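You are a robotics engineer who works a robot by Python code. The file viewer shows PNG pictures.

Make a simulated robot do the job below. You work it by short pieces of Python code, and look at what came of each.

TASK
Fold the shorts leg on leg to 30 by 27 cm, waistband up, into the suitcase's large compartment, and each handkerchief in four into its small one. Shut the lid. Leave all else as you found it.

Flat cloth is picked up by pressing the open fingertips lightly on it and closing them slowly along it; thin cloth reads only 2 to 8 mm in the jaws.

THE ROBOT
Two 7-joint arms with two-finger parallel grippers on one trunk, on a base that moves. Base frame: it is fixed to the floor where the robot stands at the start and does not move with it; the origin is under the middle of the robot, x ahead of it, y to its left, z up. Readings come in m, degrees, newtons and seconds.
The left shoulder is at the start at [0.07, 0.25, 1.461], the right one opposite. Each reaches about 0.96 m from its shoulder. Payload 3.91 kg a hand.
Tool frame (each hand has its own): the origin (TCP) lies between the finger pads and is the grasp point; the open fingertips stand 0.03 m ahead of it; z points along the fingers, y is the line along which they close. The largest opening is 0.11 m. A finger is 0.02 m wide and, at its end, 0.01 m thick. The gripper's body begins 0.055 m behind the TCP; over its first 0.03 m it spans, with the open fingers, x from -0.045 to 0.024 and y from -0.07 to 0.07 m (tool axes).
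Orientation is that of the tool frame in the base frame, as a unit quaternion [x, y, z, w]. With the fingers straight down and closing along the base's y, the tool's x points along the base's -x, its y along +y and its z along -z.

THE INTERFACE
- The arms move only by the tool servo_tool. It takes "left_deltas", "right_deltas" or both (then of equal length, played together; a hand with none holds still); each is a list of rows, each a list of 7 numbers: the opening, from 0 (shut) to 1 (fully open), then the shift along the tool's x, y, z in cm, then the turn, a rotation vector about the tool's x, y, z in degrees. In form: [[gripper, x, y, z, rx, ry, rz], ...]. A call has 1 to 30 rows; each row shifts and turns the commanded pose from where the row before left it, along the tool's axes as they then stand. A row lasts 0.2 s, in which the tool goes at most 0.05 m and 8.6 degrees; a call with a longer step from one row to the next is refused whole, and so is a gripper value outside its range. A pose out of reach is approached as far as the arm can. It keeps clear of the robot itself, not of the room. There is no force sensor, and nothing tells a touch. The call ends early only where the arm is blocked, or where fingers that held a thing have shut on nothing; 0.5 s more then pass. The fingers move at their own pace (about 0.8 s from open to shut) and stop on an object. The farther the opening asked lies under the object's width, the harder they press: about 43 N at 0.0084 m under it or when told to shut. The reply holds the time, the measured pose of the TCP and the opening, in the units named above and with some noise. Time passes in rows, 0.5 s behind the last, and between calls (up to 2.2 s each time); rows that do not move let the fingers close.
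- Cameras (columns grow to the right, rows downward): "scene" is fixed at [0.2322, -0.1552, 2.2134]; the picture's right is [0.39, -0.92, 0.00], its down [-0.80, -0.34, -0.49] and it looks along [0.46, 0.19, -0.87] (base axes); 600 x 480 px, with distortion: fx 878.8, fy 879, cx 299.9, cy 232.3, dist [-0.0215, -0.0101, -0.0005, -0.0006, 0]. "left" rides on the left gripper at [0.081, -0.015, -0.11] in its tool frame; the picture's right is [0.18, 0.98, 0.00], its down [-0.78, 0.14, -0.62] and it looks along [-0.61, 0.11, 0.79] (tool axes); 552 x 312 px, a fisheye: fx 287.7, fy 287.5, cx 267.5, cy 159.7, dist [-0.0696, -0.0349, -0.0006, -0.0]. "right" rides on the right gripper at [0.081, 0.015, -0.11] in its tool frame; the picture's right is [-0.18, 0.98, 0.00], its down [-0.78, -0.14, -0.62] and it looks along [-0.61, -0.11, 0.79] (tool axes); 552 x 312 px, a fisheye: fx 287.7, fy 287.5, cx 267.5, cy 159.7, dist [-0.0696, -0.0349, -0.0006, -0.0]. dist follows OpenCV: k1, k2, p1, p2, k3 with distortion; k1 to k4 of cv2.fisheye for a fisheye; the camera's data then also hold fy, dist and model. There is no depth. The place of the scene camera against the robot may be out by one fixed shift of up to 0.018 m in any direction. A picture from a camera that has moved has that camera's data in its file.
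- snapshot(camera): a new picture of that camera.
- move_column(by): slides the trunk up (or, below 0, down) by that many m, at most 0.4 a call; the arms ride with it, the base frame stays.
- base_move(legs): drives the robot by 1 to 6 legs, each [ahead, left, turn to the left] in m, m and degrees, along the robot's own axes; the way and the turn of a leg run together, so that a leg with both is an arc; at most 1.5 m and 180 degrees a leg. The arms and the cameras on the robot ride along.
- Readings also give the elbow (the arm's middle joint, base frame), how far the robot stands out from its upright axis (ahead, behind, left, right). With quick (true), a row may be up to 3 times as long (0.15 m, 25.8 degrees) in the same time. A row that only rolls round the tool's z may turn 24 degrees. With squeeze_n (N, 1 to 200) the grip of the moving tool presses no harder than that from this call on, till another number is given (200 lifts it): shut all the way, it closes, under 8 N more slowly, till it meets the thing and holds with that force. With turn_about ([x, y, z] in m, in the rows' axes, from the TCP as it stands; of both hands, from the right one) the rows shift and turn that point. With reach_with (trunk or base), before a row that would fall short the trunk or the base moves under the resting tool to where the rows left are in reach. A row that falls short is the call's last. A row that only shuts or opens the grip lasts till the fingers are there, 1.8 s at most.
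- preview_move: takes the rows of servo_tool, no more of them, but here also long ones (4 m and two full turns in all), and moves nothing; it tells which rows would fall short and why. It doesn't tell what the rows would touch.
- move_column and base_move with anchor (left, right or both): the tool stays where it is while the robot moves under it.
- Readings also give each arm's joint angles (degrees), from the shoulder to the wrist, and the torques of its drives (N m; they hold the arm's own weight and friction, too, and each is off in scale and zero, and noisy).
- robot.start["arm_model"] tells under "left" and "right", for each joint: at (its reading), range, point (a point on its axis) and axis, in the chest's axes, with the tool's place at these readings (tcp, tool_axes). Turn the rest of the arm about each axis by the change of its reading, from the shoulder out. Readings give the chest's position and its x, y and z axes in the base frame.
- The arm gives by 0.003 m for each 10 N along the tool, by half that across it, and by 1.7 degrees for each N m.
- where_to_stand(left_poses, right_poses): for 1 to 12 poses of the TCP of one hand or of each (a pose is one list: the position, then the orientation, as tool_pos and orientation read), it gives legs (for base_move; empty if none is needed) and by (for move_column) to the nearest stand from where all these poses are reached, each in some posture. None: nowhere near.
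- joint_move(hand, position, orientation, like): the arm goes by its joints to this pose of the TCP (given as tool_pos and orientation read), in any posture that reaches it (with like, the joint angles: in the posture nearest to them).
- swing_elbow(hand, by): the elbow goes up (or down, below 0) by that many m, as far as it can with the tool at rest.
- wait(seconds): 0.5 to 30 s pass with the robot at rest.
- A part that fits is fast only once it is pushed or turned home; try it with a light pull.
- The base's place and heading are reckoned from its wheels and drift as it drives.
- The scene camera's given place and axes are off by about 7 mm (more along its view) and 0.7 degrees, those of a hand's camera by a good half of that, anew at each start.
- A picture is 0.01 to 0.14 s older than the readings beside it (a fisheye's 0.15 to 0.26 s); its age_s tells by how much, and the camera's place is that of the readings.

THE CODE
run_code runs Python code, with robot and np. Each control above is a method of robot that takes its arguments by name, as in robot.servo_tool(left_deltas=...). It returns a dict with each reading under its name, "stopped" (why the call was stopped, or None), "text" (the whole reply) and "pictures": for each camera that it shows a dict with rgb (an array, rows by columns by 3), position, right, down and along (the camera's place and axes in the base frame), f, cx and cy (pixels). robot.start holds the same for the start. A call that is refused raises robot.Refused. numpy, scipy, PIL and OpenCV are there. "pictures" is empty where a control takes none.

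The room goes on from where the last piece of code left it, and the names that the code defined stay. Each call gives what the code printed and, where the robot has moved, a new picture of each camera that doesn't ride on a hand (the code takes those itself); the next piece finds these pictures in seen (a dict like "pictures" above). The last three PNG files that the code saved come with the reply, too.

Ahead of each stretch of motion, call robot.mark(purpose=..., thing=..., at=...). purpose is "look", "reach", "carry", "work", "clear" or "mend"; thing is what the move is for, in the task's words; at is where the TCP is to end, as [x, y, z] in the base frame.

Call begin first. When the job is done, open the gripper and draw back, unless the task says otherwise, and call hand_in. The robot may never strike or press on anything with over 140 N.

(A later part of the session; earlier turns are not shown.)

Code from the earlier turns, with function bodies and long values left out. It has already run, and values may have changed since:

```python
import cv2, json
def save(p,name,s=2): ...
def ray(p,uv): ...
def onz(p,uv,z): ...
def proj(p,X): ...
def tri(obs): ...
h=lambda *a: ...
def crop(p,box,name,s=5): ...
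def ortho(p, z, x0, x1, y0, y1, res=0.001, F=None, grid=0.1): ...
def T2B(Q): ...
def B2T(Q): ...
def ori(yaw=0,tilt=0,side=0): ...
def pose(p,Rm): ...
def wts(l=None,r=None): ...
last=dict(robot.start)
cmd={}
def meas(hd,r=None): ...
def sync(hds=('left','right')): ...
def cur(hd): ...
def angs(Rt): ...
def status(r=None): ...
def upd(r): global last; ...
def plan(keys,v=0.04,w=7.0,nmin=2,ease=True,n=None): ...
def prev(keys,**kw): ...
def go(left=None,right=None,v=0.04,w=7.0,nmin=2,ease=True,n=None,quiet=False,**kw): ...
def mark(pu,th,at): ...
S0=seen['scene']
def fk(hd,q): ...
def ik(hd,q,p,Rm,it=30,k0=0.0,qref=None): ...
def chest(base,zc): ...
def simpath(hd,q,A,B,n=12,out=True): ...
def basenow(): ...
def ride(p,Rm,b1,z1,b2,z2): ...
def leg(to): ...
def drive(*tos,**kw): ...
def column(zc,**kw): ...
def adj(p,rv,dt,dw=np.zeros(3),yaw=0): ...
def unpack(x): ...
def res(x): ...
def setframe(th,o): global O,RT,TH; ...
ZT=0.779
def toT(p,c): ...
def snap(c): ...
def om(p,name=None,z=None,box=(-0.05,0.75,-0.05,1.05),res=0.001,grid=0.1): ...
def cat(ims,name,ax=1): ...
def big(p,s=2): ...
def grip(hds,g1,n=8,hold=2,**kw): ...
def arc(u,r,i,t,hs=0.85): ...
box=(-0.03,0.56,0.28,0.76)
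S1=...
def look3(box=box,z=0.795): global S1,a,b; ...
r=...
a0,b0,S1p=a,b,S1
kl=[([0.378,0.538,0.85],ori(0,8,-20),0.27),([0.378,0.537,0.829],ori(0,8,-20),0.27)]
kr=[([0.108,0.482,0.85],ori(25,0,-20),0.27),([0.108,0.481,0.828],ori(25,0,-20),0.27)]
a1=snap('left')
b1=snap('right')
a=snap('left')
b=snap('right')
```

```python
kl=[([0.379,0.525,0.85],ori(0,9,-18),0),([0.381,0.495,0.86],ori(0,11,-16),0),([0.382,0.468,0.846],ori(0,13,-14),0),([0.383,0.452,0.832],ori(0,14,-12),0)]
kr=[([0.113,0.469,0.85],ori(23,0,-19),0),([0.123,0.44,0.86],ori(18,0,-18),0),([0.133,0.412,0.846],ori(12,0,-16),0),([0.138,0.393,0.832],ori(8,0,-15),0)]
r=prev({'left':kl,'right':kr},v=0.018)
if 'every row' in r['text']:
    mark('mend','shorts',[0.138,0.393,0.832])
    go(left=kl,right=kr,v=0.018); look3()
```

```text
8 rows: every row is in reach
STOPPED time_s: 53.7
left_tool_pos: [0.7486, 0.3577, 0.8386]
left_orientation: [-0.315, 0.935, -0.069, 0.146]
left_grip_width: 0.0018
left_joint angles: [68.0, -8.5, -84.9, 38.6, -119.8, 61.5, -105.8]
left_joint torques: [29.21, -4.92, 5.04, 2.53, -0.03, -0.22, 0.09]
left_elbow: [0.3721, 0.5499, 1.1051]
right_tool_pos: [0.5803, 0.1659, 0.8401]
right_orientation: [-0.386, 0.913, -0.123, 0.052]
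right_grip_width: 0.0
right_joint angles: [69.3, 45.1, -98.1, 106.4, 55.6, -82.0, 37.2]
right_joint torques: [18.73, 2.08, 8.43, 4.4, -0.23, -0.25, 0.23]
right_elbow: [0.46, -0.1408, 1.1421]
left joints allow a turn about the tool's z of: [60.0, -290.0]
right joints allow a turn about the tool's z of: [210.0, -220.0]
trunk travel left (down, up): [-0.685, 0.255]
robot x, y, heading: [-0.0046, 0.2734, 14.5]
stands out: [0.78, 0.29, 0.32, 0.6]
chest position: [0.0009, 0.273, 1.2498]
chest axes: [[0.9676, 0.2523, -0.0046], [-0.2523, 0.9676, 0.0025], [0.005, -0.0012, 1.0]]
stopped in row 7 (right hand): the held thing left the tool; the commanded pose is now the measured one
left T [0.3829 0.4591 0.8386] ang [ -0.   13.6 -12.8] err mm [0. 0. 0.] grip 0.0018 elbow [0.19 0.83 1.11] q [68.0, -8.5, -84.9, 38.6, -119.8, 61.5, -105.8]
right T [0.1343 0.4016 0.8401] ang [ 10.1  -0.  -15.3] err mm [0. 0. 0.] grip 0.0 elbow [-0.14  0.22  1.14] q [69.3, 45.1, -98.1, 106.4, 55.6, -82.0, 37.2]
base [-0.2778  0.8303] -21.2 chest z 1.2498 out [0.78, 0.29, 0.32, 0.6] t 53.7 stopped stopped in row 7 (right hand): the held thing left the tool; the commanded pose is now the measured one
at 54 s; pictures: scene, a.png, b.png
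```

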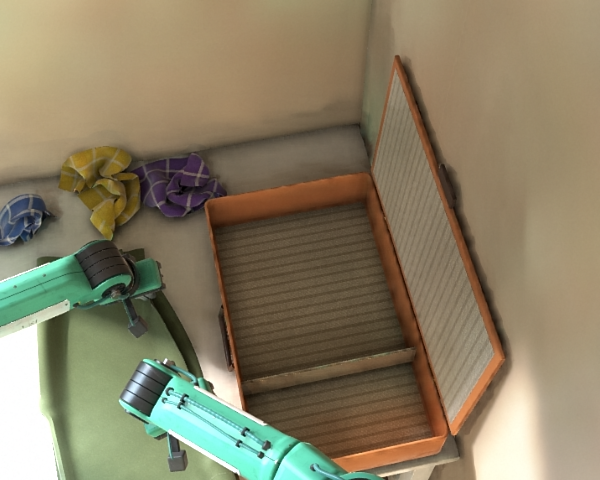

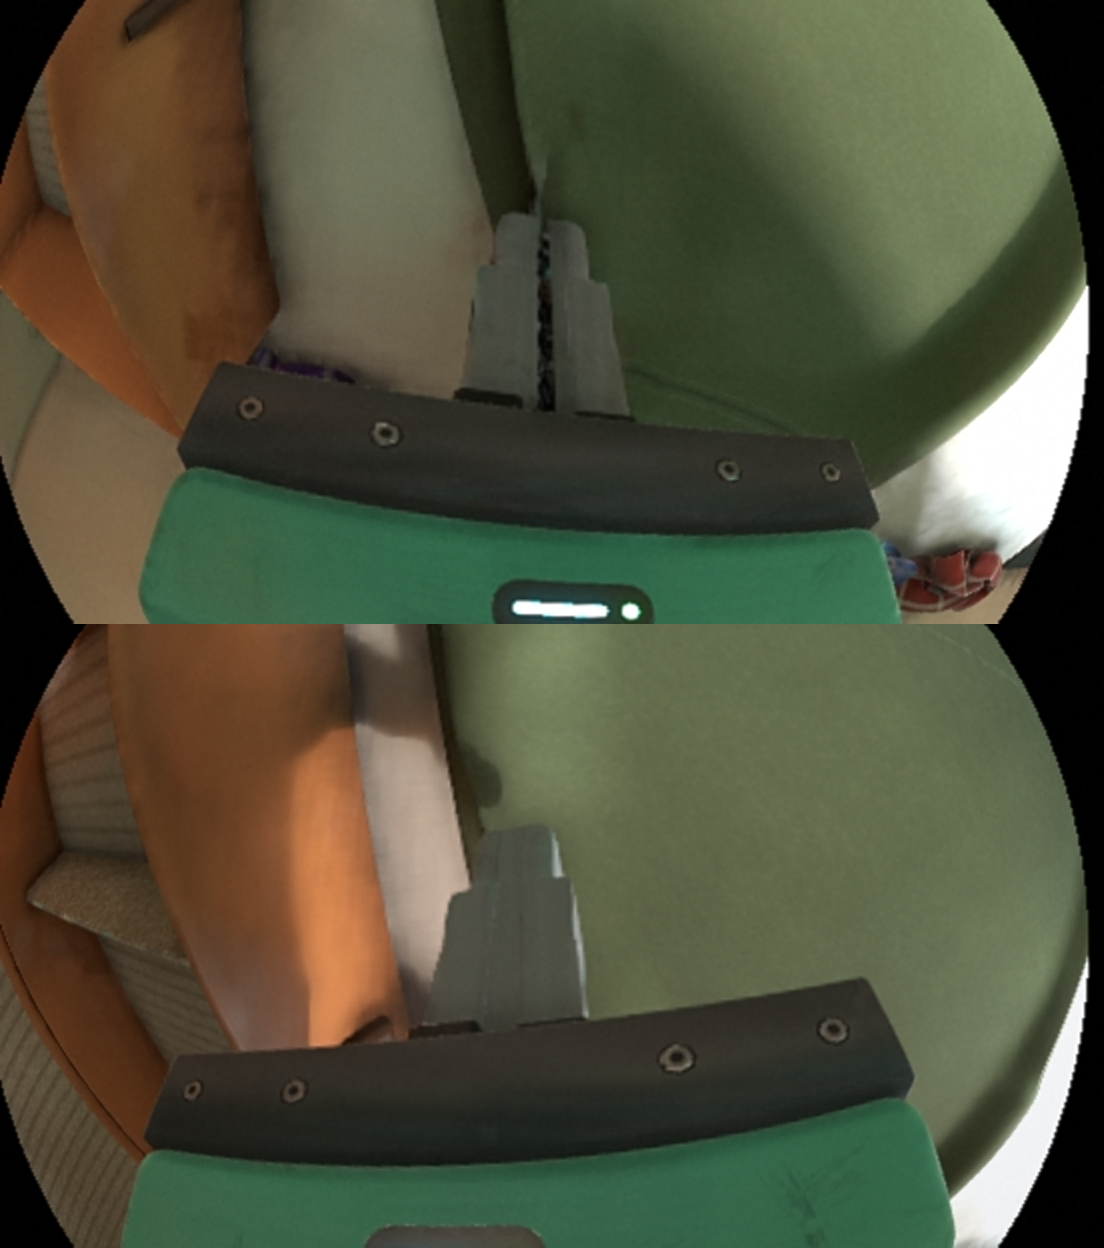

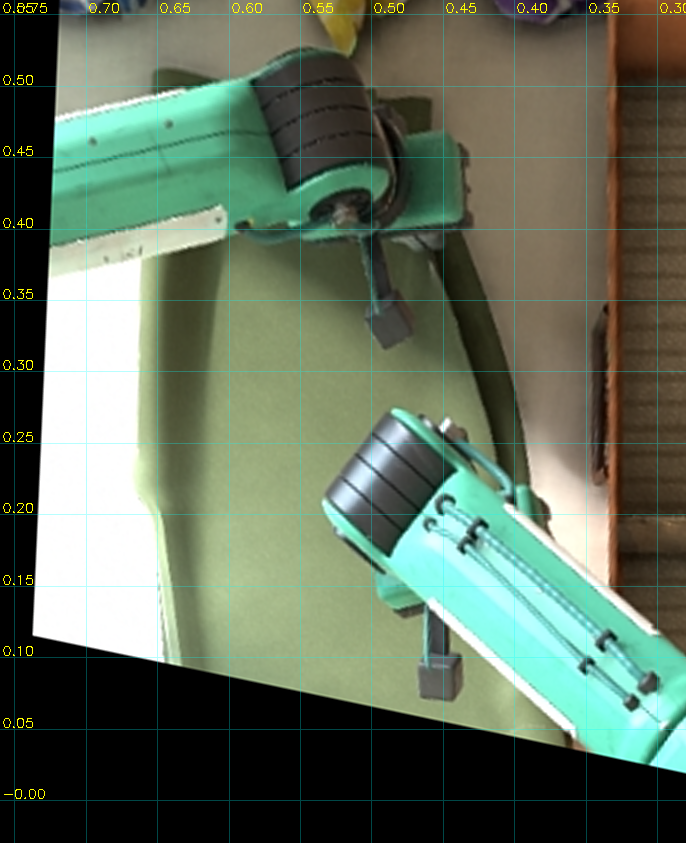

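```python
mark('clear','shorts',[0.383,0.45,0.832])
go(left=[([0.384,0.449,0.833],ori(0,14,-12),0)],v=0.01,quiet=True)
grip(['left'],0.2,n=1,hold=0)
kl=[([0.378,0.46,0.865],ori(3,12,-10),0.3),([0.30,0.58,0.92],ori(55,3,0),0.5),([0.253,0.63,0.90],ori(97),0.6)]
kr=[([0.134,0.408,0.87],ori(12,0,-12),0.1),([0.17,0.41,0.93],ori(55,0,0),0.4),([0.275,0.445,0.90],ori(97),0.6)]
r=prev({'left':kl+[([0.253,0.63,0.815],)],'right':kr+[([0.275,0.445,0.815],)]},v=0.03)
if 'every row' in r['text']:
    mark('reach','shorts',[0.253,0.63,0.815])
    go(left=kl[:2],right=kr[:2],v=0.03) if False else None
    go(left=kl,right=kr,v=0.03); look3()
    cat([om(b,z=0.795,box=box,res=0.0007,grid=0.05),om(a,z=0.795,box=box,res=0.0007,grid=0.05)],'c.png')
```

```text
20 rows: every row is in reach
left T [0.2522 0.6314 0.9007] ang [96.7 -0.2 -0.1] err mm [-0.8  1.4  0.7] grip 0.0648 elbow [0.23 1.   1.06] q [59.6, 15.9, -73.2, 90.5, -119.6, 96.6, 6.3]
right T [0.2748 0.4463 0.9003] ang [96.9 -0.1 -0. ] err mm [-0.2  1.3  0.3] grip 0.065 elbow [-0.05  0.27  1.18] q [77.9, 30.6, -94.8, 82.2, 80.6, -77.7, -64.9]
base [-0.2778  0.8303] -21.2 chest z 1.2507 out [0.72, 0.29, 0.42, 0.51] t 60.3 stopped None
at 60 s; pictures: scene, a.png, b.png, c.png
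```

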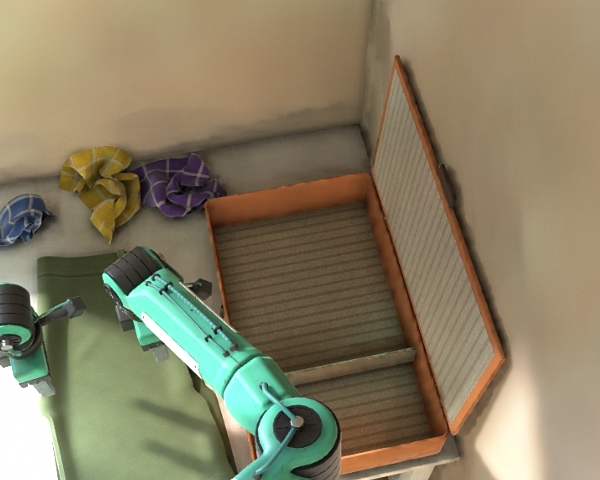

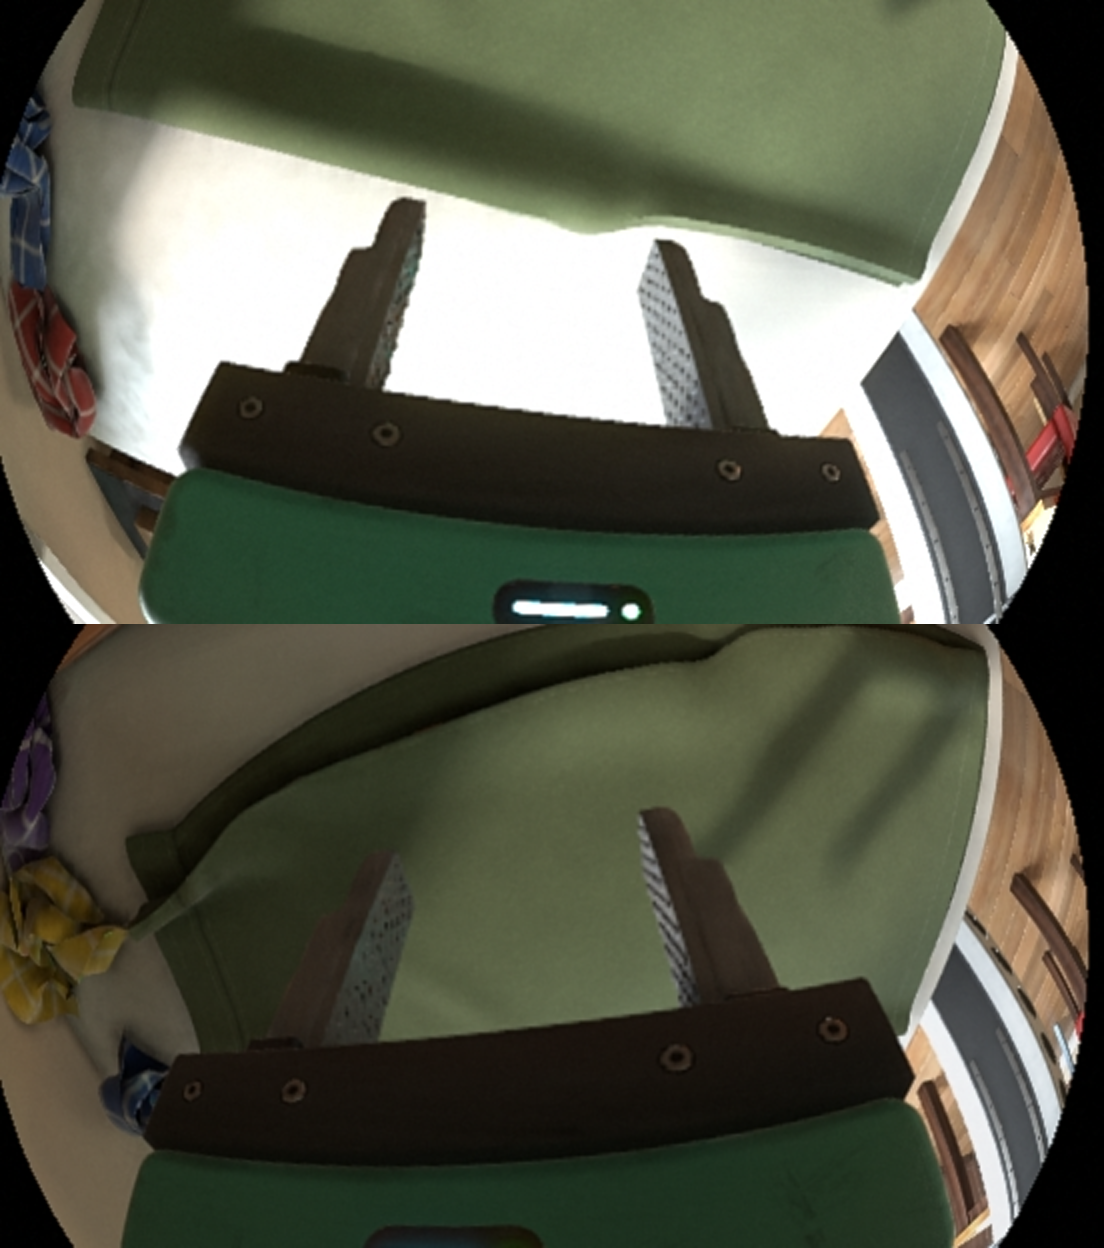

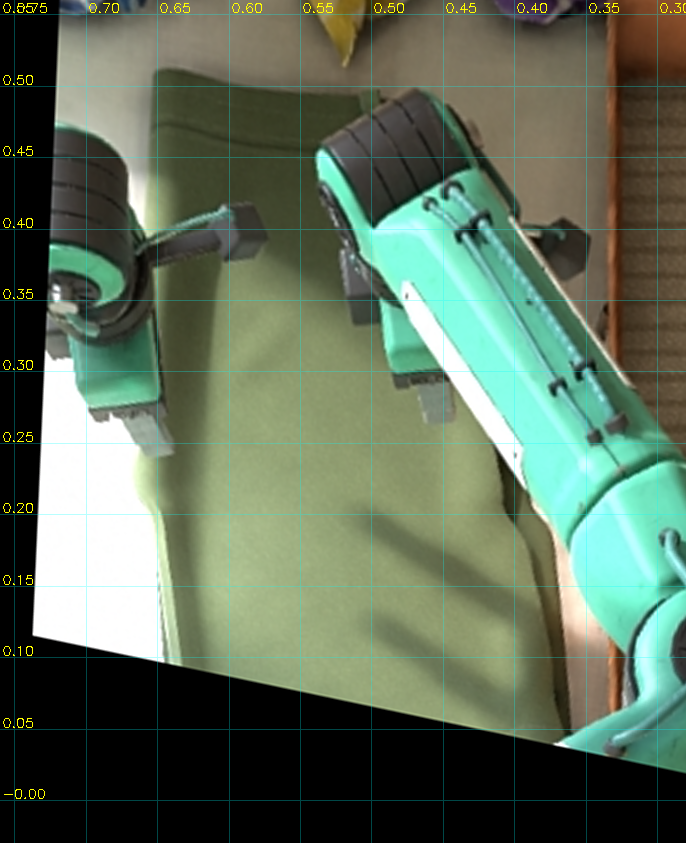

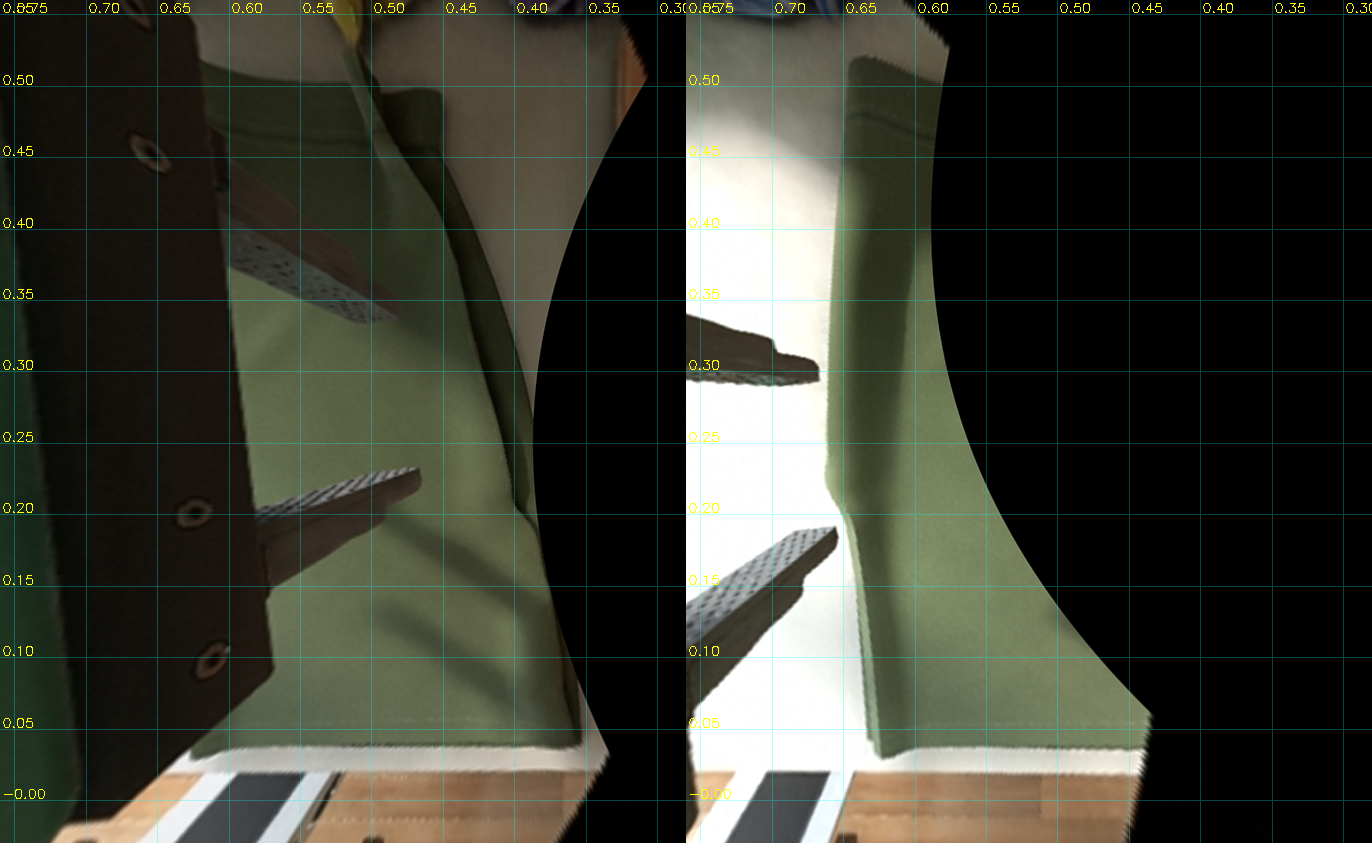

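```python
S0T=toT(S0,'scene')
# lid: hinge line and top corners (the lid is as long as the case: u 0.012..0.513)
for nm,uv,u in [('top far',h(795,112),0.513),('top near',h(1010,718),0.012),('hinge far',h(743,345),0.513),('hinge near',h(904,868),0.012)]:
    d=ray(S0T,uv)[0]; print(nm,S0T['position']+d*(u-S0T['position'][0])/d[0])
print('rim',onz(S0T,[h(413,403),h(740,347),h(893,873),h(517,950)],0.879))
print('floor',onz(S0T,[h(430,456),h(731,401),h(871,873),h(492,790),h(825,728)],0.784))
print('divider top',onz(S0T,[h(484,765),h(828,696)],0.84))
bN=basenow(); bP=[-0.15,0.60,-50]
def pair(c,yaw,z,tl=0,half=0.093):
    d=np.array([np.cos(np.radians(yaw)),np.sin(np.radians(yaw)),0]); c=np.array([c[0],c[1],z])
    return (c+half*d,ori(yaw,0,tl)),(c-half*d,ori(yaw,0,tl))
pre=pair((0.345,0.20),0,1.19,-15)
for i,hd in enumerate(['left','right']):
    q=last[hd+'_joint angles']; p,Rm,_=cur(hd)
    g=pair((0.264,0.5375),97,0.815)[i]
    q=simpath(hd,q,(p,Rm,bN,1.25),(*g,bN,1.25))
    up=pair((0.264,0.5375),97,1.04)[i]
    q=simpath(hd,q,(*g,bN,1.25),(*up,bN,1.25))
    up=pair((0.264,0.5375),97,1.14)[i]
    pr=ride(*pre[i],bP,1.35,bN,1.35); print(pr[0],angs(pr[1]))
    q=simpath(hd,q,(*up,bN,1.35),(*pr,bN,1.35))
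    td=pair((0.345,0.075),0,1.05,-30)[i]
    q=simpath(hd,q,(*pre[i],bP,1.35),(*td,bP,1.35))
    en=pair((0.345,0.28),0,0.85,-10)[i]
    q=simpath(hd,q,(*td,bP,1.35),(*en,bP,1.35))
```

```text
top far [0.513  0.005  1.1898]
top near [0.012  0.0017 1.1885]
hinge far [0.513  0.0248 0.8773]
hinge near [0.012  0.0251 0.8896]
rim [[0.5138 0.3289 0.879 ]
 [0.5104 0.0284 0.879 ]
 [0.0127 0.0322 0.879 ]
 [0.0153 0.3278 0.879 ]]
floor [[0.5125 0.3223 0.784 ]
 [0.512  0.0306 0.784 ]
 [0.0411 0.0289 0.784 ]
 [0.1777 0.3234 0.784 ]
 [0.1724 0.0319 0.784 ]]
divider top [[0.1802 0.3263 0.84  ]
 [0.1797 0.0335 0.84  ]]
left q [  55.   14.  -77.   81. -124.   88.    2.] maxerr 0.000 elbow [0.2  1.   1.03] wrist [0.25 0.63 1.01] min elbow v 1.00 z 1.03
left q [  69.   15.  -66.   93. -110.  108.    9.] maxerr 0.000 elbow [0.25 0.98 1.12] wrist [0.25 0.63 1.23] min elbow v 0.98 z 1.04
[0.4301 0.7629 1.19  ] [ 28.8   0.  -15. ]
left q [  75.   36.  -64.   88. -105.   91.  -83.] maxerr 0.000 elbow [0.26 1.13 1.27] wrist [0.41 0.81 1.37] min elbow v 1.00 z 1.23
left q [  65.   23.  -66.   68. -116.   64.  -91.] maxerr 0.000 elbow [0.41 0.54 1.2 ] wrist [0.44 0.17 1.21] min elbow v 0.54 z 1.20
left q [  49.   38.  -74.   79. -119.   65.  -90.] maxerr 0.000 elbow [0.42 0.67 1.14] wrist [0.44 0.31 1.04] min elbow v 0.55 z 1.14
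right q [ 71.  26. -97.  72.  78. -71. -69.] maxerr 0.000 elbow [-0.04  0.3   1.13] wrist [0.28 0.45 1.01] min elbow v 0.28 z 1.13
right q [ 88.  32. -90.  84.  88. -89. -65.] maxerr 0.000 elbow [-0.05  0.27  1.24] wrist [0.28 0.45 1.23] min elbow v 0.27 z 1.14
[0.2671 0.6733 1.19  ] [ 28.8   0.  -15. ]
right q [ 93.   8. -91.  91.  81. -98.  32.] maxerr 0.000 elbow [0.05 0.4  1.37] wrist [0.24 0.72 1.37] min elbow v 0.27 z 1.34
right q [  86.   10. -105.   82.   61.  -87.   27.] maxerr 0.000 elbow [-0.08  0.05  1.32] wrist [0.25 0.17 1.21] min elbow v 0.05 z 1.32
right q [  65.   -2. -107.   74.   60.  -75.   37.] maxerr 0.000 elbow [-0.04  0.14  1.18] wrist [0.25 0.31 1.04] min elbow v 0.06 z 1.18
at 60 s; pictures: none, as the robot has not moved
```

```python
for bP,zc in [([-0.17,0.68,-45],1.33),([-0.17,0.68,-38],1.33),([-0.2,0.68,-42],1.28)]:
  print(bP,zc)
  for i,hd in enumerate(['left','right']):
    q=last[hd+'_joint angles']; p,Rm,_=cur(hd)
    g=pair((0.264,0.5375),97,0.815)[i]
    q=simpath(hd,q,(p,Rm,bN,1.25),(*g,bN,1.25),out=False)
    up=pair((0.264,0.5375),97,1.10)[i]
    q=simpath(hd,q,(*g,bN,1.25),(*up,bN,zc),out=False)
    pr=ride(*pre[i],bP,zc,bN,zc); print(pr[0],angs(pr[1]))
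    q=simpath(hd,q,(*up,bN,zc),(*pr,bN,zc))
    td=pair((0.345,0.075),0,1.05,-30)[i]
    q=simpath(hd,q,(*pre[i],bP,zc),(*td,bP,zc))
    en=pair((0.345,0.28),0,0.85,-10)[i]
    q=simpath(hd,q,(*td,bP,zc),(*en,bP,zc))
```

```text
[-0.17, 0.68, -45] 1.33
[0.4721 0.6363 1.19  ] [ 23.8   0.  -15. ]
left q [  82.   17.  -67.   61. -106.   90.  -94.] maxerr 0.000 elbow [0.27 0.99 1.29] wrist [0.45 0.68 1.37] min elbow v 0.99 z 1.20
left q [  75.   -2.  -65.   28. -109.   60. -111.] maxerr 0.000 elbow [0.31 0.52 1.24] wrist [0.44 0.17 1.21] min elbow v 0.52 z 1.24
left q [  58.   20.  -75.   57. -116.   67.  -99.] maxerr 0.000 elbow [0.37 0.66 1.13] wrist [0.44 0.31 1.04] min elbow v 0.53 z 1.13
[0.3019 0.5613 1.19  ] [ 23.8   0.  -15. ]
right q [ 94.  17. -90.  86.  80. -98.  23.] maxerr 0.000 elbow [0.02 0.35 1.36] wrist [0.28 0.61 1.37] min elbow v 0.27 z 1.31
right q [  86.   18. -102.   75.   61.  -84.   18.] maxerr 0.000 elbow [-0.1   0.11  1.3 ] wrist [0.25 0.17 1.21] min elbow v 0.11 z 1.30
right q [  67.    7. -102.   73.   62.  -74.   29.] maxerr 0.000 elbow [-0.06  0.18  1.17] wrist [0.25 0.31 1.04] min elbow v 0.11 z 1.17
[-0.17, 0.68, -38] 1.33
[0.4429 0.5464 1.19  ] [ 16.8   0.  -15. ]
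left q [  84.    5.  -68.   50. -106.   88.  -99.] maxerr 0.000 elbow [0.25 0.91 1.3 ] wrist [0.43 0.59 1.37] min elbow v 0.91 z 1.20
left q [  78.  -14.  -69.   14. -102.   56. -119.] maxerr 0.017 elbow [0.26 0.51 1.26] wrist [0.43 0.19 1.21] min elbow v 0.50 z 1.26
left q [  64.  -17.  -36.    4. -153.   65. -121.] maxerr 0.070 elbow [0.23 0.52 1.18] wrist [0.41 0.24 1.03] min elbow v 0.50 z 1.18
[0.2648 0.4926 1.19  ] [ 16.8   0.  -15. ]
right q [ 94.  26. -90.  93.  81. -99.  27.] maxerr 0.000 elbow [-0.02  0.29  1.36] wrist [0.25 0.54 1.37] min elbow v 0.27 z 1.31
right q [  86.   29. -102.   83.   60.  -86.   22.] maxerr 0.000 elbow [-0.1   0.08  1.3 ] wrist [0.25 0.17 1.21] min elbow v 0.08 z 1.30
right q [  67.   17. -102.   80.   61.  -75.   34.] maxerr 0.000 elbow [-0.05  0.15  1.17] wrist [0.25 0.31 1.04] min elbow v 0.09 z 1.17
[-0.2, 0.68, -42] 1.28
[0.489 0.608 1.19 ] [ 20.8  -0.  -15. ]
left q [  88.   10.  -65.   49. -105.   92. -102.] maxerr 0.000 elbow [0.26 0.94 1.27] wrist [0.47 0.65 1.37] min elbow v 0.94 z 1.18
left q [  81.   -9.  -63.   14. -105.   61. -120.] maxerr 0.010 elbow [0.25 0.5  1.23] wrist [0.43 0.18 1.21] min elbow v 0.49 z 1.23
left q [  69.  -11.  -27.    3. -154.   70. -126.] maxerr 0.068 elbow [0.24 0.51 1.16] wrist [0.44 0.23 1.03] min elbow v 0.49 z 1.16
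[0.3151 0.542  1.19  ] [ 20.8  -0.  -15. ]
right q [  99.   16.  -90.   81.   84. -100.   21.] maxerr 0.000 elbow [0.02 0.35 1.34] wrist [0.3  0.59 1.37] min elbow v 0.27 z 1.29
right q [  91.   19. -102.   74.   65.  -87.   16.] maxerr 0.000 elbow [-0.11  0.11  1.28] wrist [0.25 0.17 1.21] min elbow v 0.11 z 1.28
right q [  72.    9. -101.   75.   67.  -77.   30.] maxerr 0.000 elbow [-0.07  0.17  1.16] wrist [0.25 0.31 1.04] min elbow v 0.11 z 1.16
at 60 s; pictures: none, as the robot has not moved
```

```python
def leg2(b,to):
    d=np.array(to[:2])-np.array(b[:2]); th=np.radians(to[2]-b[2])
    a=np.radians(b[2])+th/2; s=(th/2)/np.sin(th/2) if abs(th)>1e-4 else 1
    return [float(s*(d[0]*np.cos(a)+d[1]*np.sin(a))),float(s*(-d[0]*np.sin(a)+d[1]*np.cos(a))),float(np.degrees(th))]
def drive(*tos,**kw):
    b=basenow(); legs=[]
    for t in tos: legs.append(leg2(b,t)); b=t
    r=upd(robot.base_move(legs=legs,**kw)); sync(); status(); return r
def tq(): return {hd:np.array(last[hd+'_joint torques']) for hd in cmd}
mark('reach','shorts',[0.253,0.63,0.814])
t0=tq()
go(left=[([0.253,0.629,0.835],ori(97),0.6),([0.253,0.629,0.813],ori(97),0.6)],right=[([0.275,0.447,0.835],ori(97),0.6),([0.275,0.447,0.813],ori(97),0.6)],v=0.018)
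t1=tq(); print({hd:(t1[hd]-t0[hd]).round(1) for hd in cmd})
ok=all((meas(hd)[0]-cmd[hd][0])[2]>0.0022 for hd in cmd)
a1=snap('left');b1=snap('right')
if ok:
    mark('work','shorts',[0.253,0.63,0.814])
    grip(['left','right'],0.0,n=5,hold=0); status()
a=snap('left');b=snap('right')
cat([np.vstack([big(a1)[:450,200:900],big(b1)[:450,200:900]]),np.vstack([big(a)[:450,200:900],big(b)[:450,200:900]])],'a.png')
```

```text
left T [0.2524 0.6305 0.8162] ang [96.7 -0.2 -0.3] err mm [-0.6  1.5  3.2] grip 0.0648 elbow [0.21 1.   1.03] q [54.3, 14.5, -76.4, 83.3, -124.9, 88.7, 2.8]
right T [0.2749 0.4481 0.8169] ang [96.9 -0.2 -0.2] err mm [-0.1  1.1  3.9] grip 0.065 elbow [-0.04  0.29  1.13] q [71.6, 27.4, -97.2, 75.2, 77.2, -70.7, -67.0]
base [-0.2778  0.8303] -21.2 chest z 1.2505 out [0.71, 0.29, 0.41, 0.5] t 62.1 stopped None
{'left': array([-5.5,  0.1, -2.7,  0.2,  0.3, -0.2, -0. ]), 'right': array([-3.9, -0.6, -2.5, -0.1, -0.1,  0. , -0. ])}
left T [0.2532 0.6301 0.8168] ang [97.  -0.5  0. ] err mm [0.2 1.1 3.8] grip 0.011 elbow [0.21 1.   1.03] q [54.4, 14.5, -76.3, 83.2, -124.7, 88.6, 2.8]
right T [0.2757 0.4495 0.8179] ang [96.9 -0.3 -0.4] err mm [0.7 2.5 4.9] grip 0.0085 elbow [-0.04  0.29  1.13] q [71.6, 27.3, -97.0, 75.3, 77.0, -70.9, -66.7]
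base [-0.2778  0.8304] -21.2 chest z 1.2502 out [0.71, 0.29, 0.41, 0.5] t 65.3 stopped None
at 65 s; pictures: scene, a.png
```

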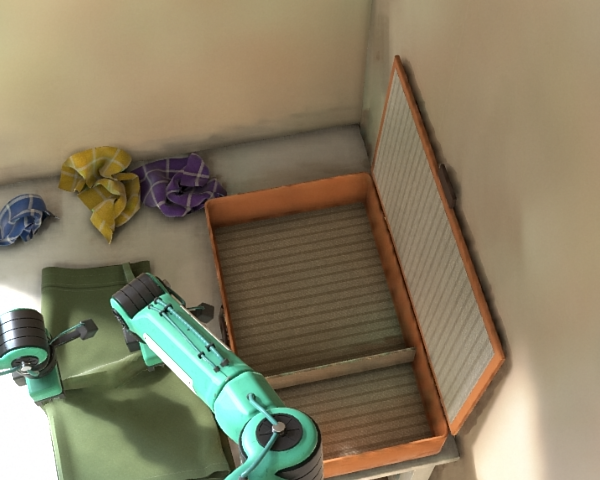

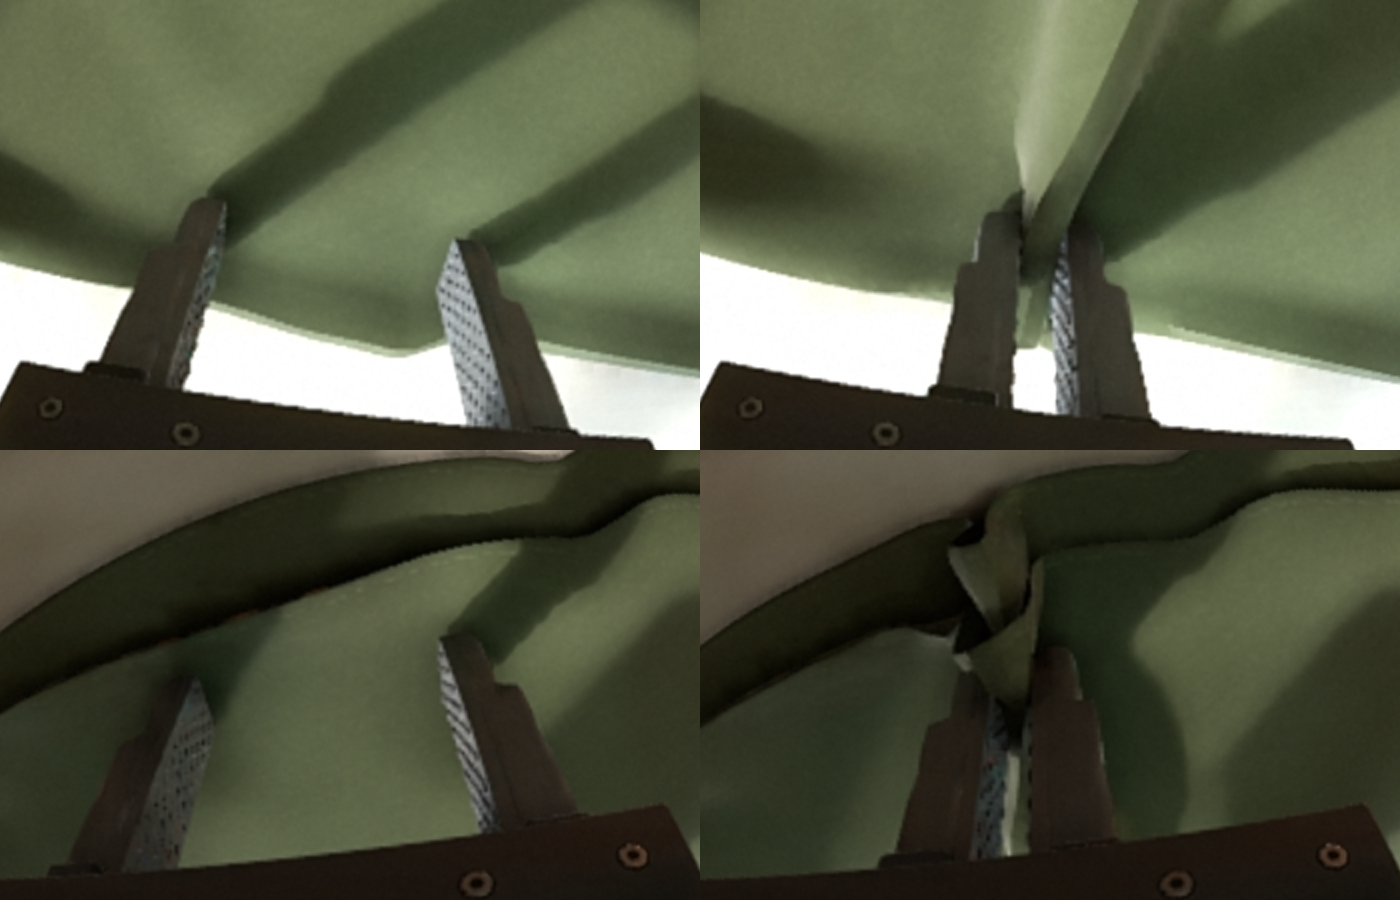

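```python
bP=[-0.185,0.675,-47]; zc=1.25; hf=0.0917
def both(c,yaw,z,tl=0):
    l,r=pair(c,yaw,z,tl,hf); return (*l,0),(*r,0)
pre=pair((0.345,0.21),0,1.185,-12,hf)
prs=[ride(*pre[i],bP,zc,basenow(),zc) for i in range(2)]
cpre=(prs[0][0]+prs[1][0])/2; ypre=angs(prs[0][1])[0]; print(cpre,ypre)
W=[both((0.264,0.538),97,0.90),both((0.264,0.538),97,1.06),both((0.30,0.57),75,1.14,-4),both(cpre[:2],ypre,1.185,-12)]
for i,hd in enumerate(['left','right']):
    q=last[hd+'_joint angles']; A=cur(hd)[:2]
    for w_ in W: q=simpath(hd,q,(*A,bN,zc),(*w_[i][:2],bN,zc),out=w_ is W[-1]); A=w_[i][:2]
    td=pair((0.345,0.075),0,1.05,-30)[i]
    q=simpath(hd,q,(*pre[i],bP,zc),(*td,bP,zc))
    en=pair((0.345,0.28),0,0.85,-10)[i]
    q=simpath(hd,q,(*td,bP,zc),(*en,bP,zc))
# dense keys so that the hands keep their spacing while turning
def dense(seq):
    out=[]
    for (c0,y0,z0_,t0_),(c1,y1,z1,t1_) in zip(seq[:-1],seq[1:]):
        n=max(1,int(np.ceil(abs(y1-y0)/12)))
        for s in np.arange(1,n+1)/n:
            out.append(both(np.array(c0)*(1-s)+np.array(c1)*s,y0*(1-s)+y1*s,z0_*(1-s)+z1*s,t0_*(1-s)+t1_*s))
    return [o[0] for o in out],[o[1] for o in out]
kl,kr=dense([((0.264,0.538),97,0.815,0),((0.264,0.538),97,0.90,0),((0.264,0.538),97,1.06,0),((0.30,0.57),75,1.14,-4),(cpre[:2],ypre,1.185,-12)])
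r=prev({'left':kl,'right':kr},v=0.028,w=5)
if 'every row' in r['text']:
    mark('carry','shorts',cpre)
    go(left=kl,right=kr,v=0.028,w=5)
    a=snap('left'); b=snap('right'); S1=snap('scene'); cat([big(a),big(b)],'a.png',0); crop(S1,(0,60,300,480),'b.png',3)
```

```text
[0.4017 0.6423 1.185 ] 25.8
left q [  87.   19.  -63.   60. -105.   99.  -95.] maxerr 0.000 elbow [0.27 1.01 1.24] wrist [0.47 0.72 1.37] min elbow v 1.01 z 1.19
left q [  79.    5.  -62.   37. -110.   68. -107.] maxerr 0.000 elbow [0.32 0.52 1.18] wrist [0.44 0.17 1.21] min elbow v 0.52 z 1.18
left q [  61.   27.  -71.   68. -115.   75.  -96.] maxerr 0.000 elbow [0.38 0.68 1.08] wrist [0.44 0.31 1.04] min elbow v 0.54 z 1.08
right q [ 101.   10.  -89.   78.   89. -100.   19.] maxerr 0.000 elbow [0.04 0.38 1.33] wrist [0.3  0.64 1.37] min elbow v 0.28 z 1.29
right q [  94.   13. -103.   73.   68.  -87.   14.] maxerr 0.000 elbow [-0.11  0.12  1.28] wrist [0.25 0.17 1.21] min elbow v 0.12 z 1.28
right q [  75.    5. -103.   76.   70.  -78.   30.] maxerr 0.000 elbow [-0.07  0.17  1.15] wrist [0.25 0.31 1.04] min elbow v 0.12 z 1.15
25 rows: every row is in reach
left T [0.4845 0.6845 1.1855] ang [ 26.   -0.  -12.1] err mm [0.2 2.3 0.5] grip 0.0083 elbow [0.28 1.03 1.28] q [93.7, 22.4, -76.1, 63.8, -93.6, 92.9, -91.6]
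right T [0.3192 0.6044 1.1845] ang [ 26.1  -0.1 -12.2] err mm [ 0.   2.1 -0.5] grip 0.0077 elbow [0.04 0.38 1.33] q [102.2, 11.3, -88.9, 80.5, 89.6, -99.9, 21.0]
base [-0.2778  0.8303] -21.2 chest z 1.2503 out [0.81, 0.29, 0.47, 0.38] t 71.4 stopped None
at 72 s; pictures: scene, a.png, b.png
```

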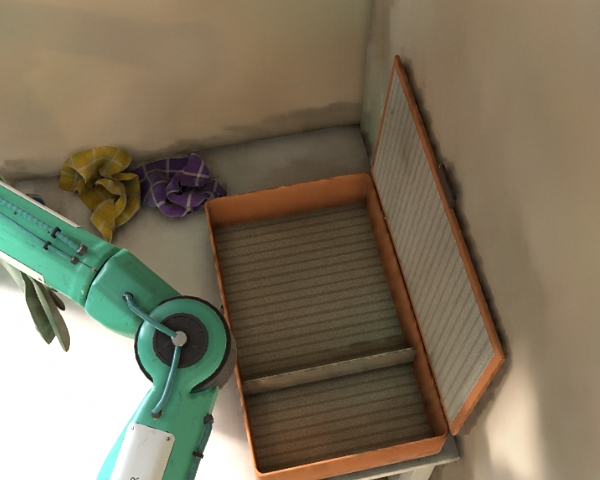

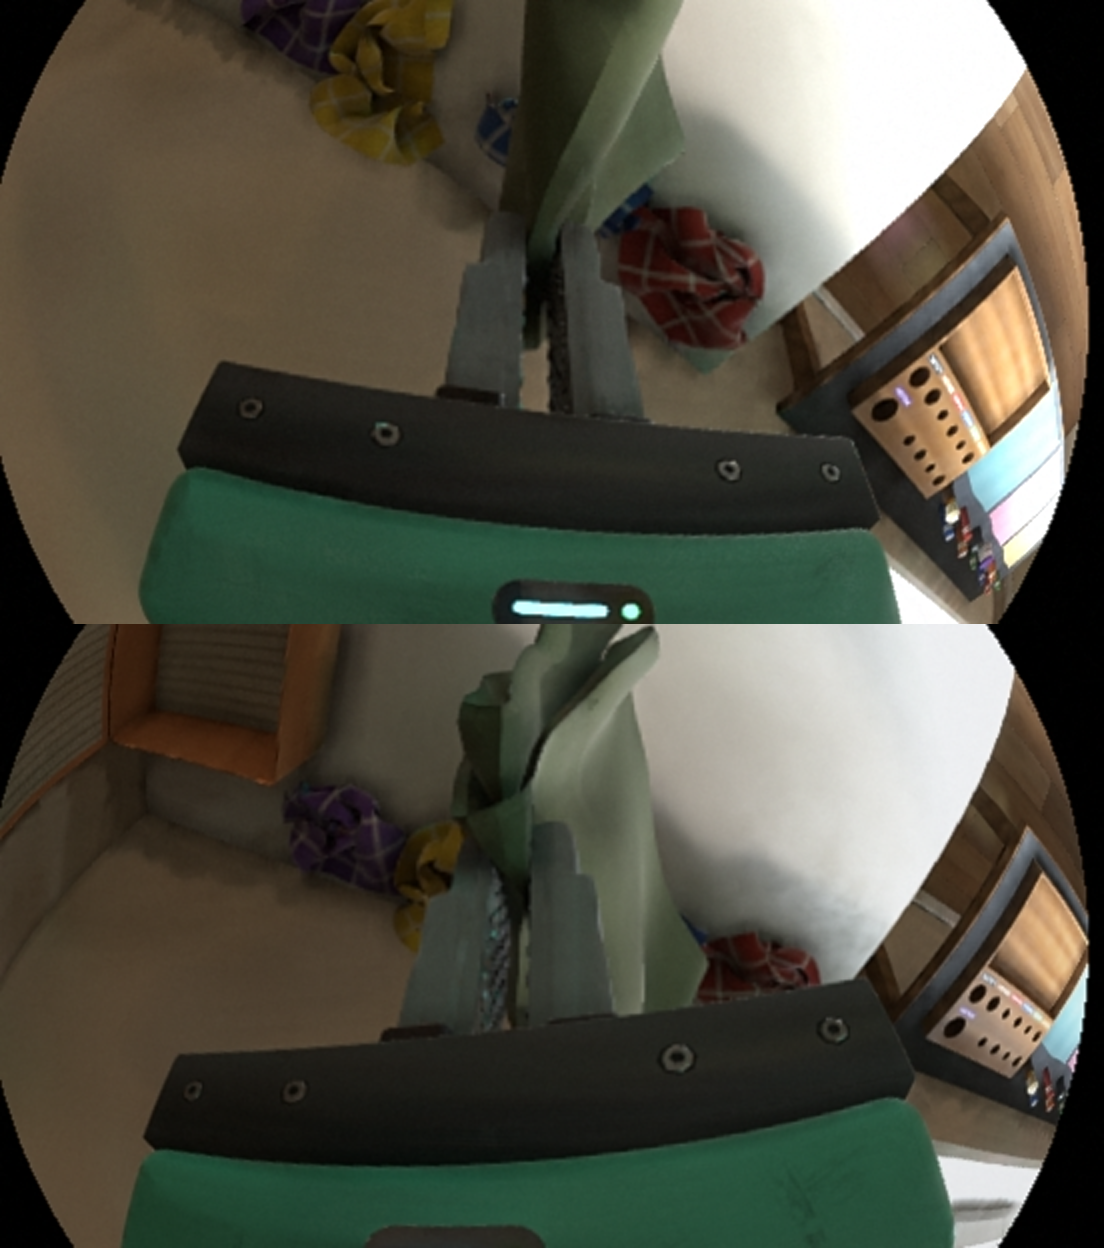

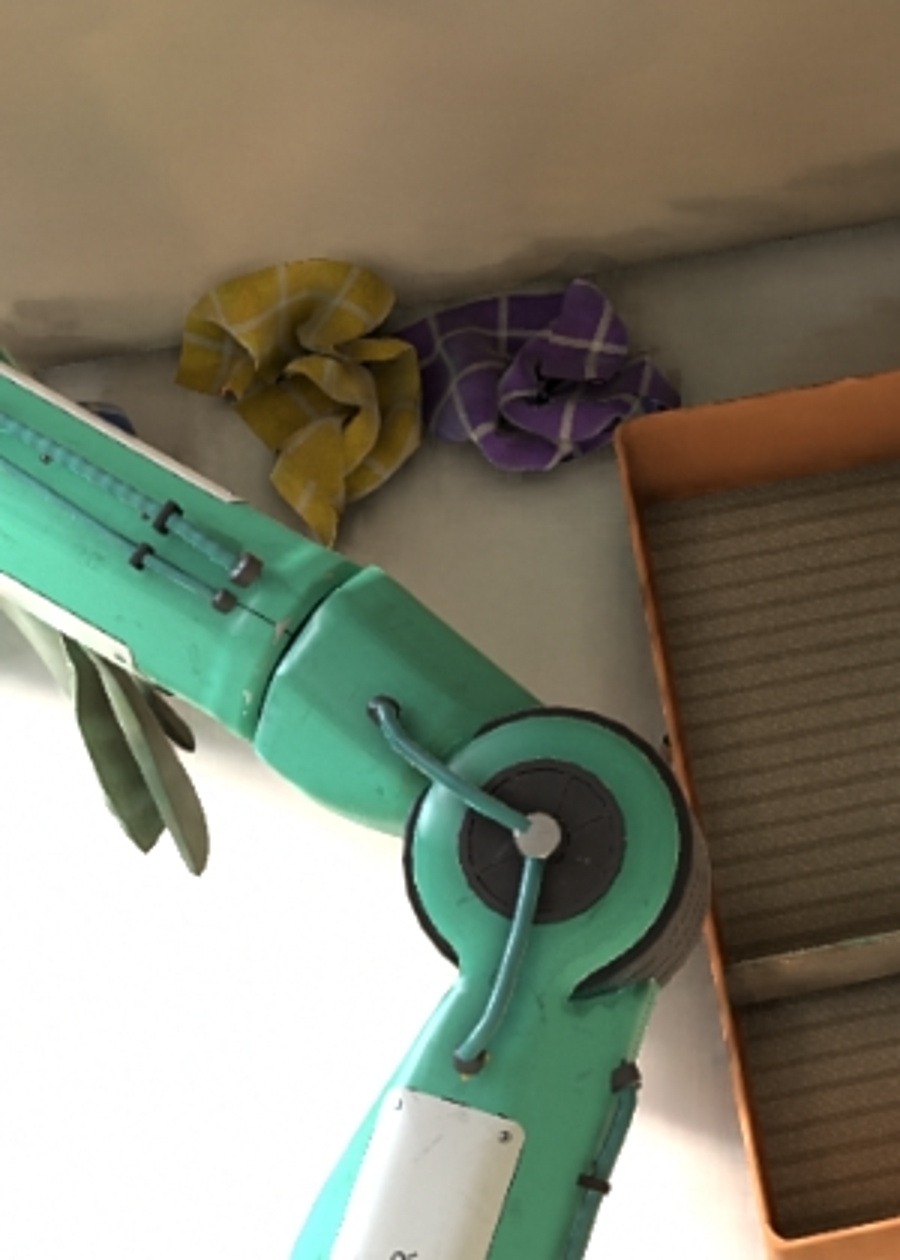

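```python
mark('carry','shorts',[0.35,0.21,1.185])
r=drive([-0.262,0.745,-33],bP)
a=snap('left'); b=snap('right'); S1=snap('scene'); cat([big(a),big(b)],'a.png',0); save(S1,'b.png')
def marks(p,pts,s=2,col=(0,255,255)):
    im=big(p,s).copy()
    for uv in proj(p,pts):
        if np.all(np.abs(uv)<2000): cv2.drawMarker(im,tuple(int(round(x)) for x in (uv+0.5)*s-0.5),col,cv2.MARKER_CROSS,12,1)
    return im
CASE=np.array([[0.5138,0.3289,0.879],[0.5104,0.0284,0.879],[0.0127,0.0322,0.879],[0.0153,0.3278,0.879],[0.5125,0.3223,0.784],[0.512,0.0306,0.784],[0.1802,0.3263,0.84],[0.1797,0.0335,0.84],[0.513,0.005,1.1898],[0.012,0.0017,1.1885],[0.70,0,ZT],[0,0,ZT]])
cat([marks(a,CASE),marks(b,CASE)],'a.png',0)
```

```text
left T [0.4362 0.2131 1.1857] ang [  0.1  -0.  -12.1] err mm [0. 0. 0.] grip 0.008 elbow [0.4  0.61 1.28] q [93.7, 22.5, -76.1, 64.0, -93.6, 92.9, -91.5]
right T [0.2529 0.2127 1.1846] ang [  0.   -0.2 -12.1] err mm [0. 0. 0.] grip 0.0073 elbow [-0.1   0.13  1.34] q [102.2, 11.3, -88.8, 80.5, 89.7, -100.0, 21.4]
base [-0.1844  0.6759] -46.6 chest z 1.2505 out [0.81, 0.29, 0.47, 0.38] t 74.3 stopped None
at 74 s; pictures: scene, b.png, a.png
```

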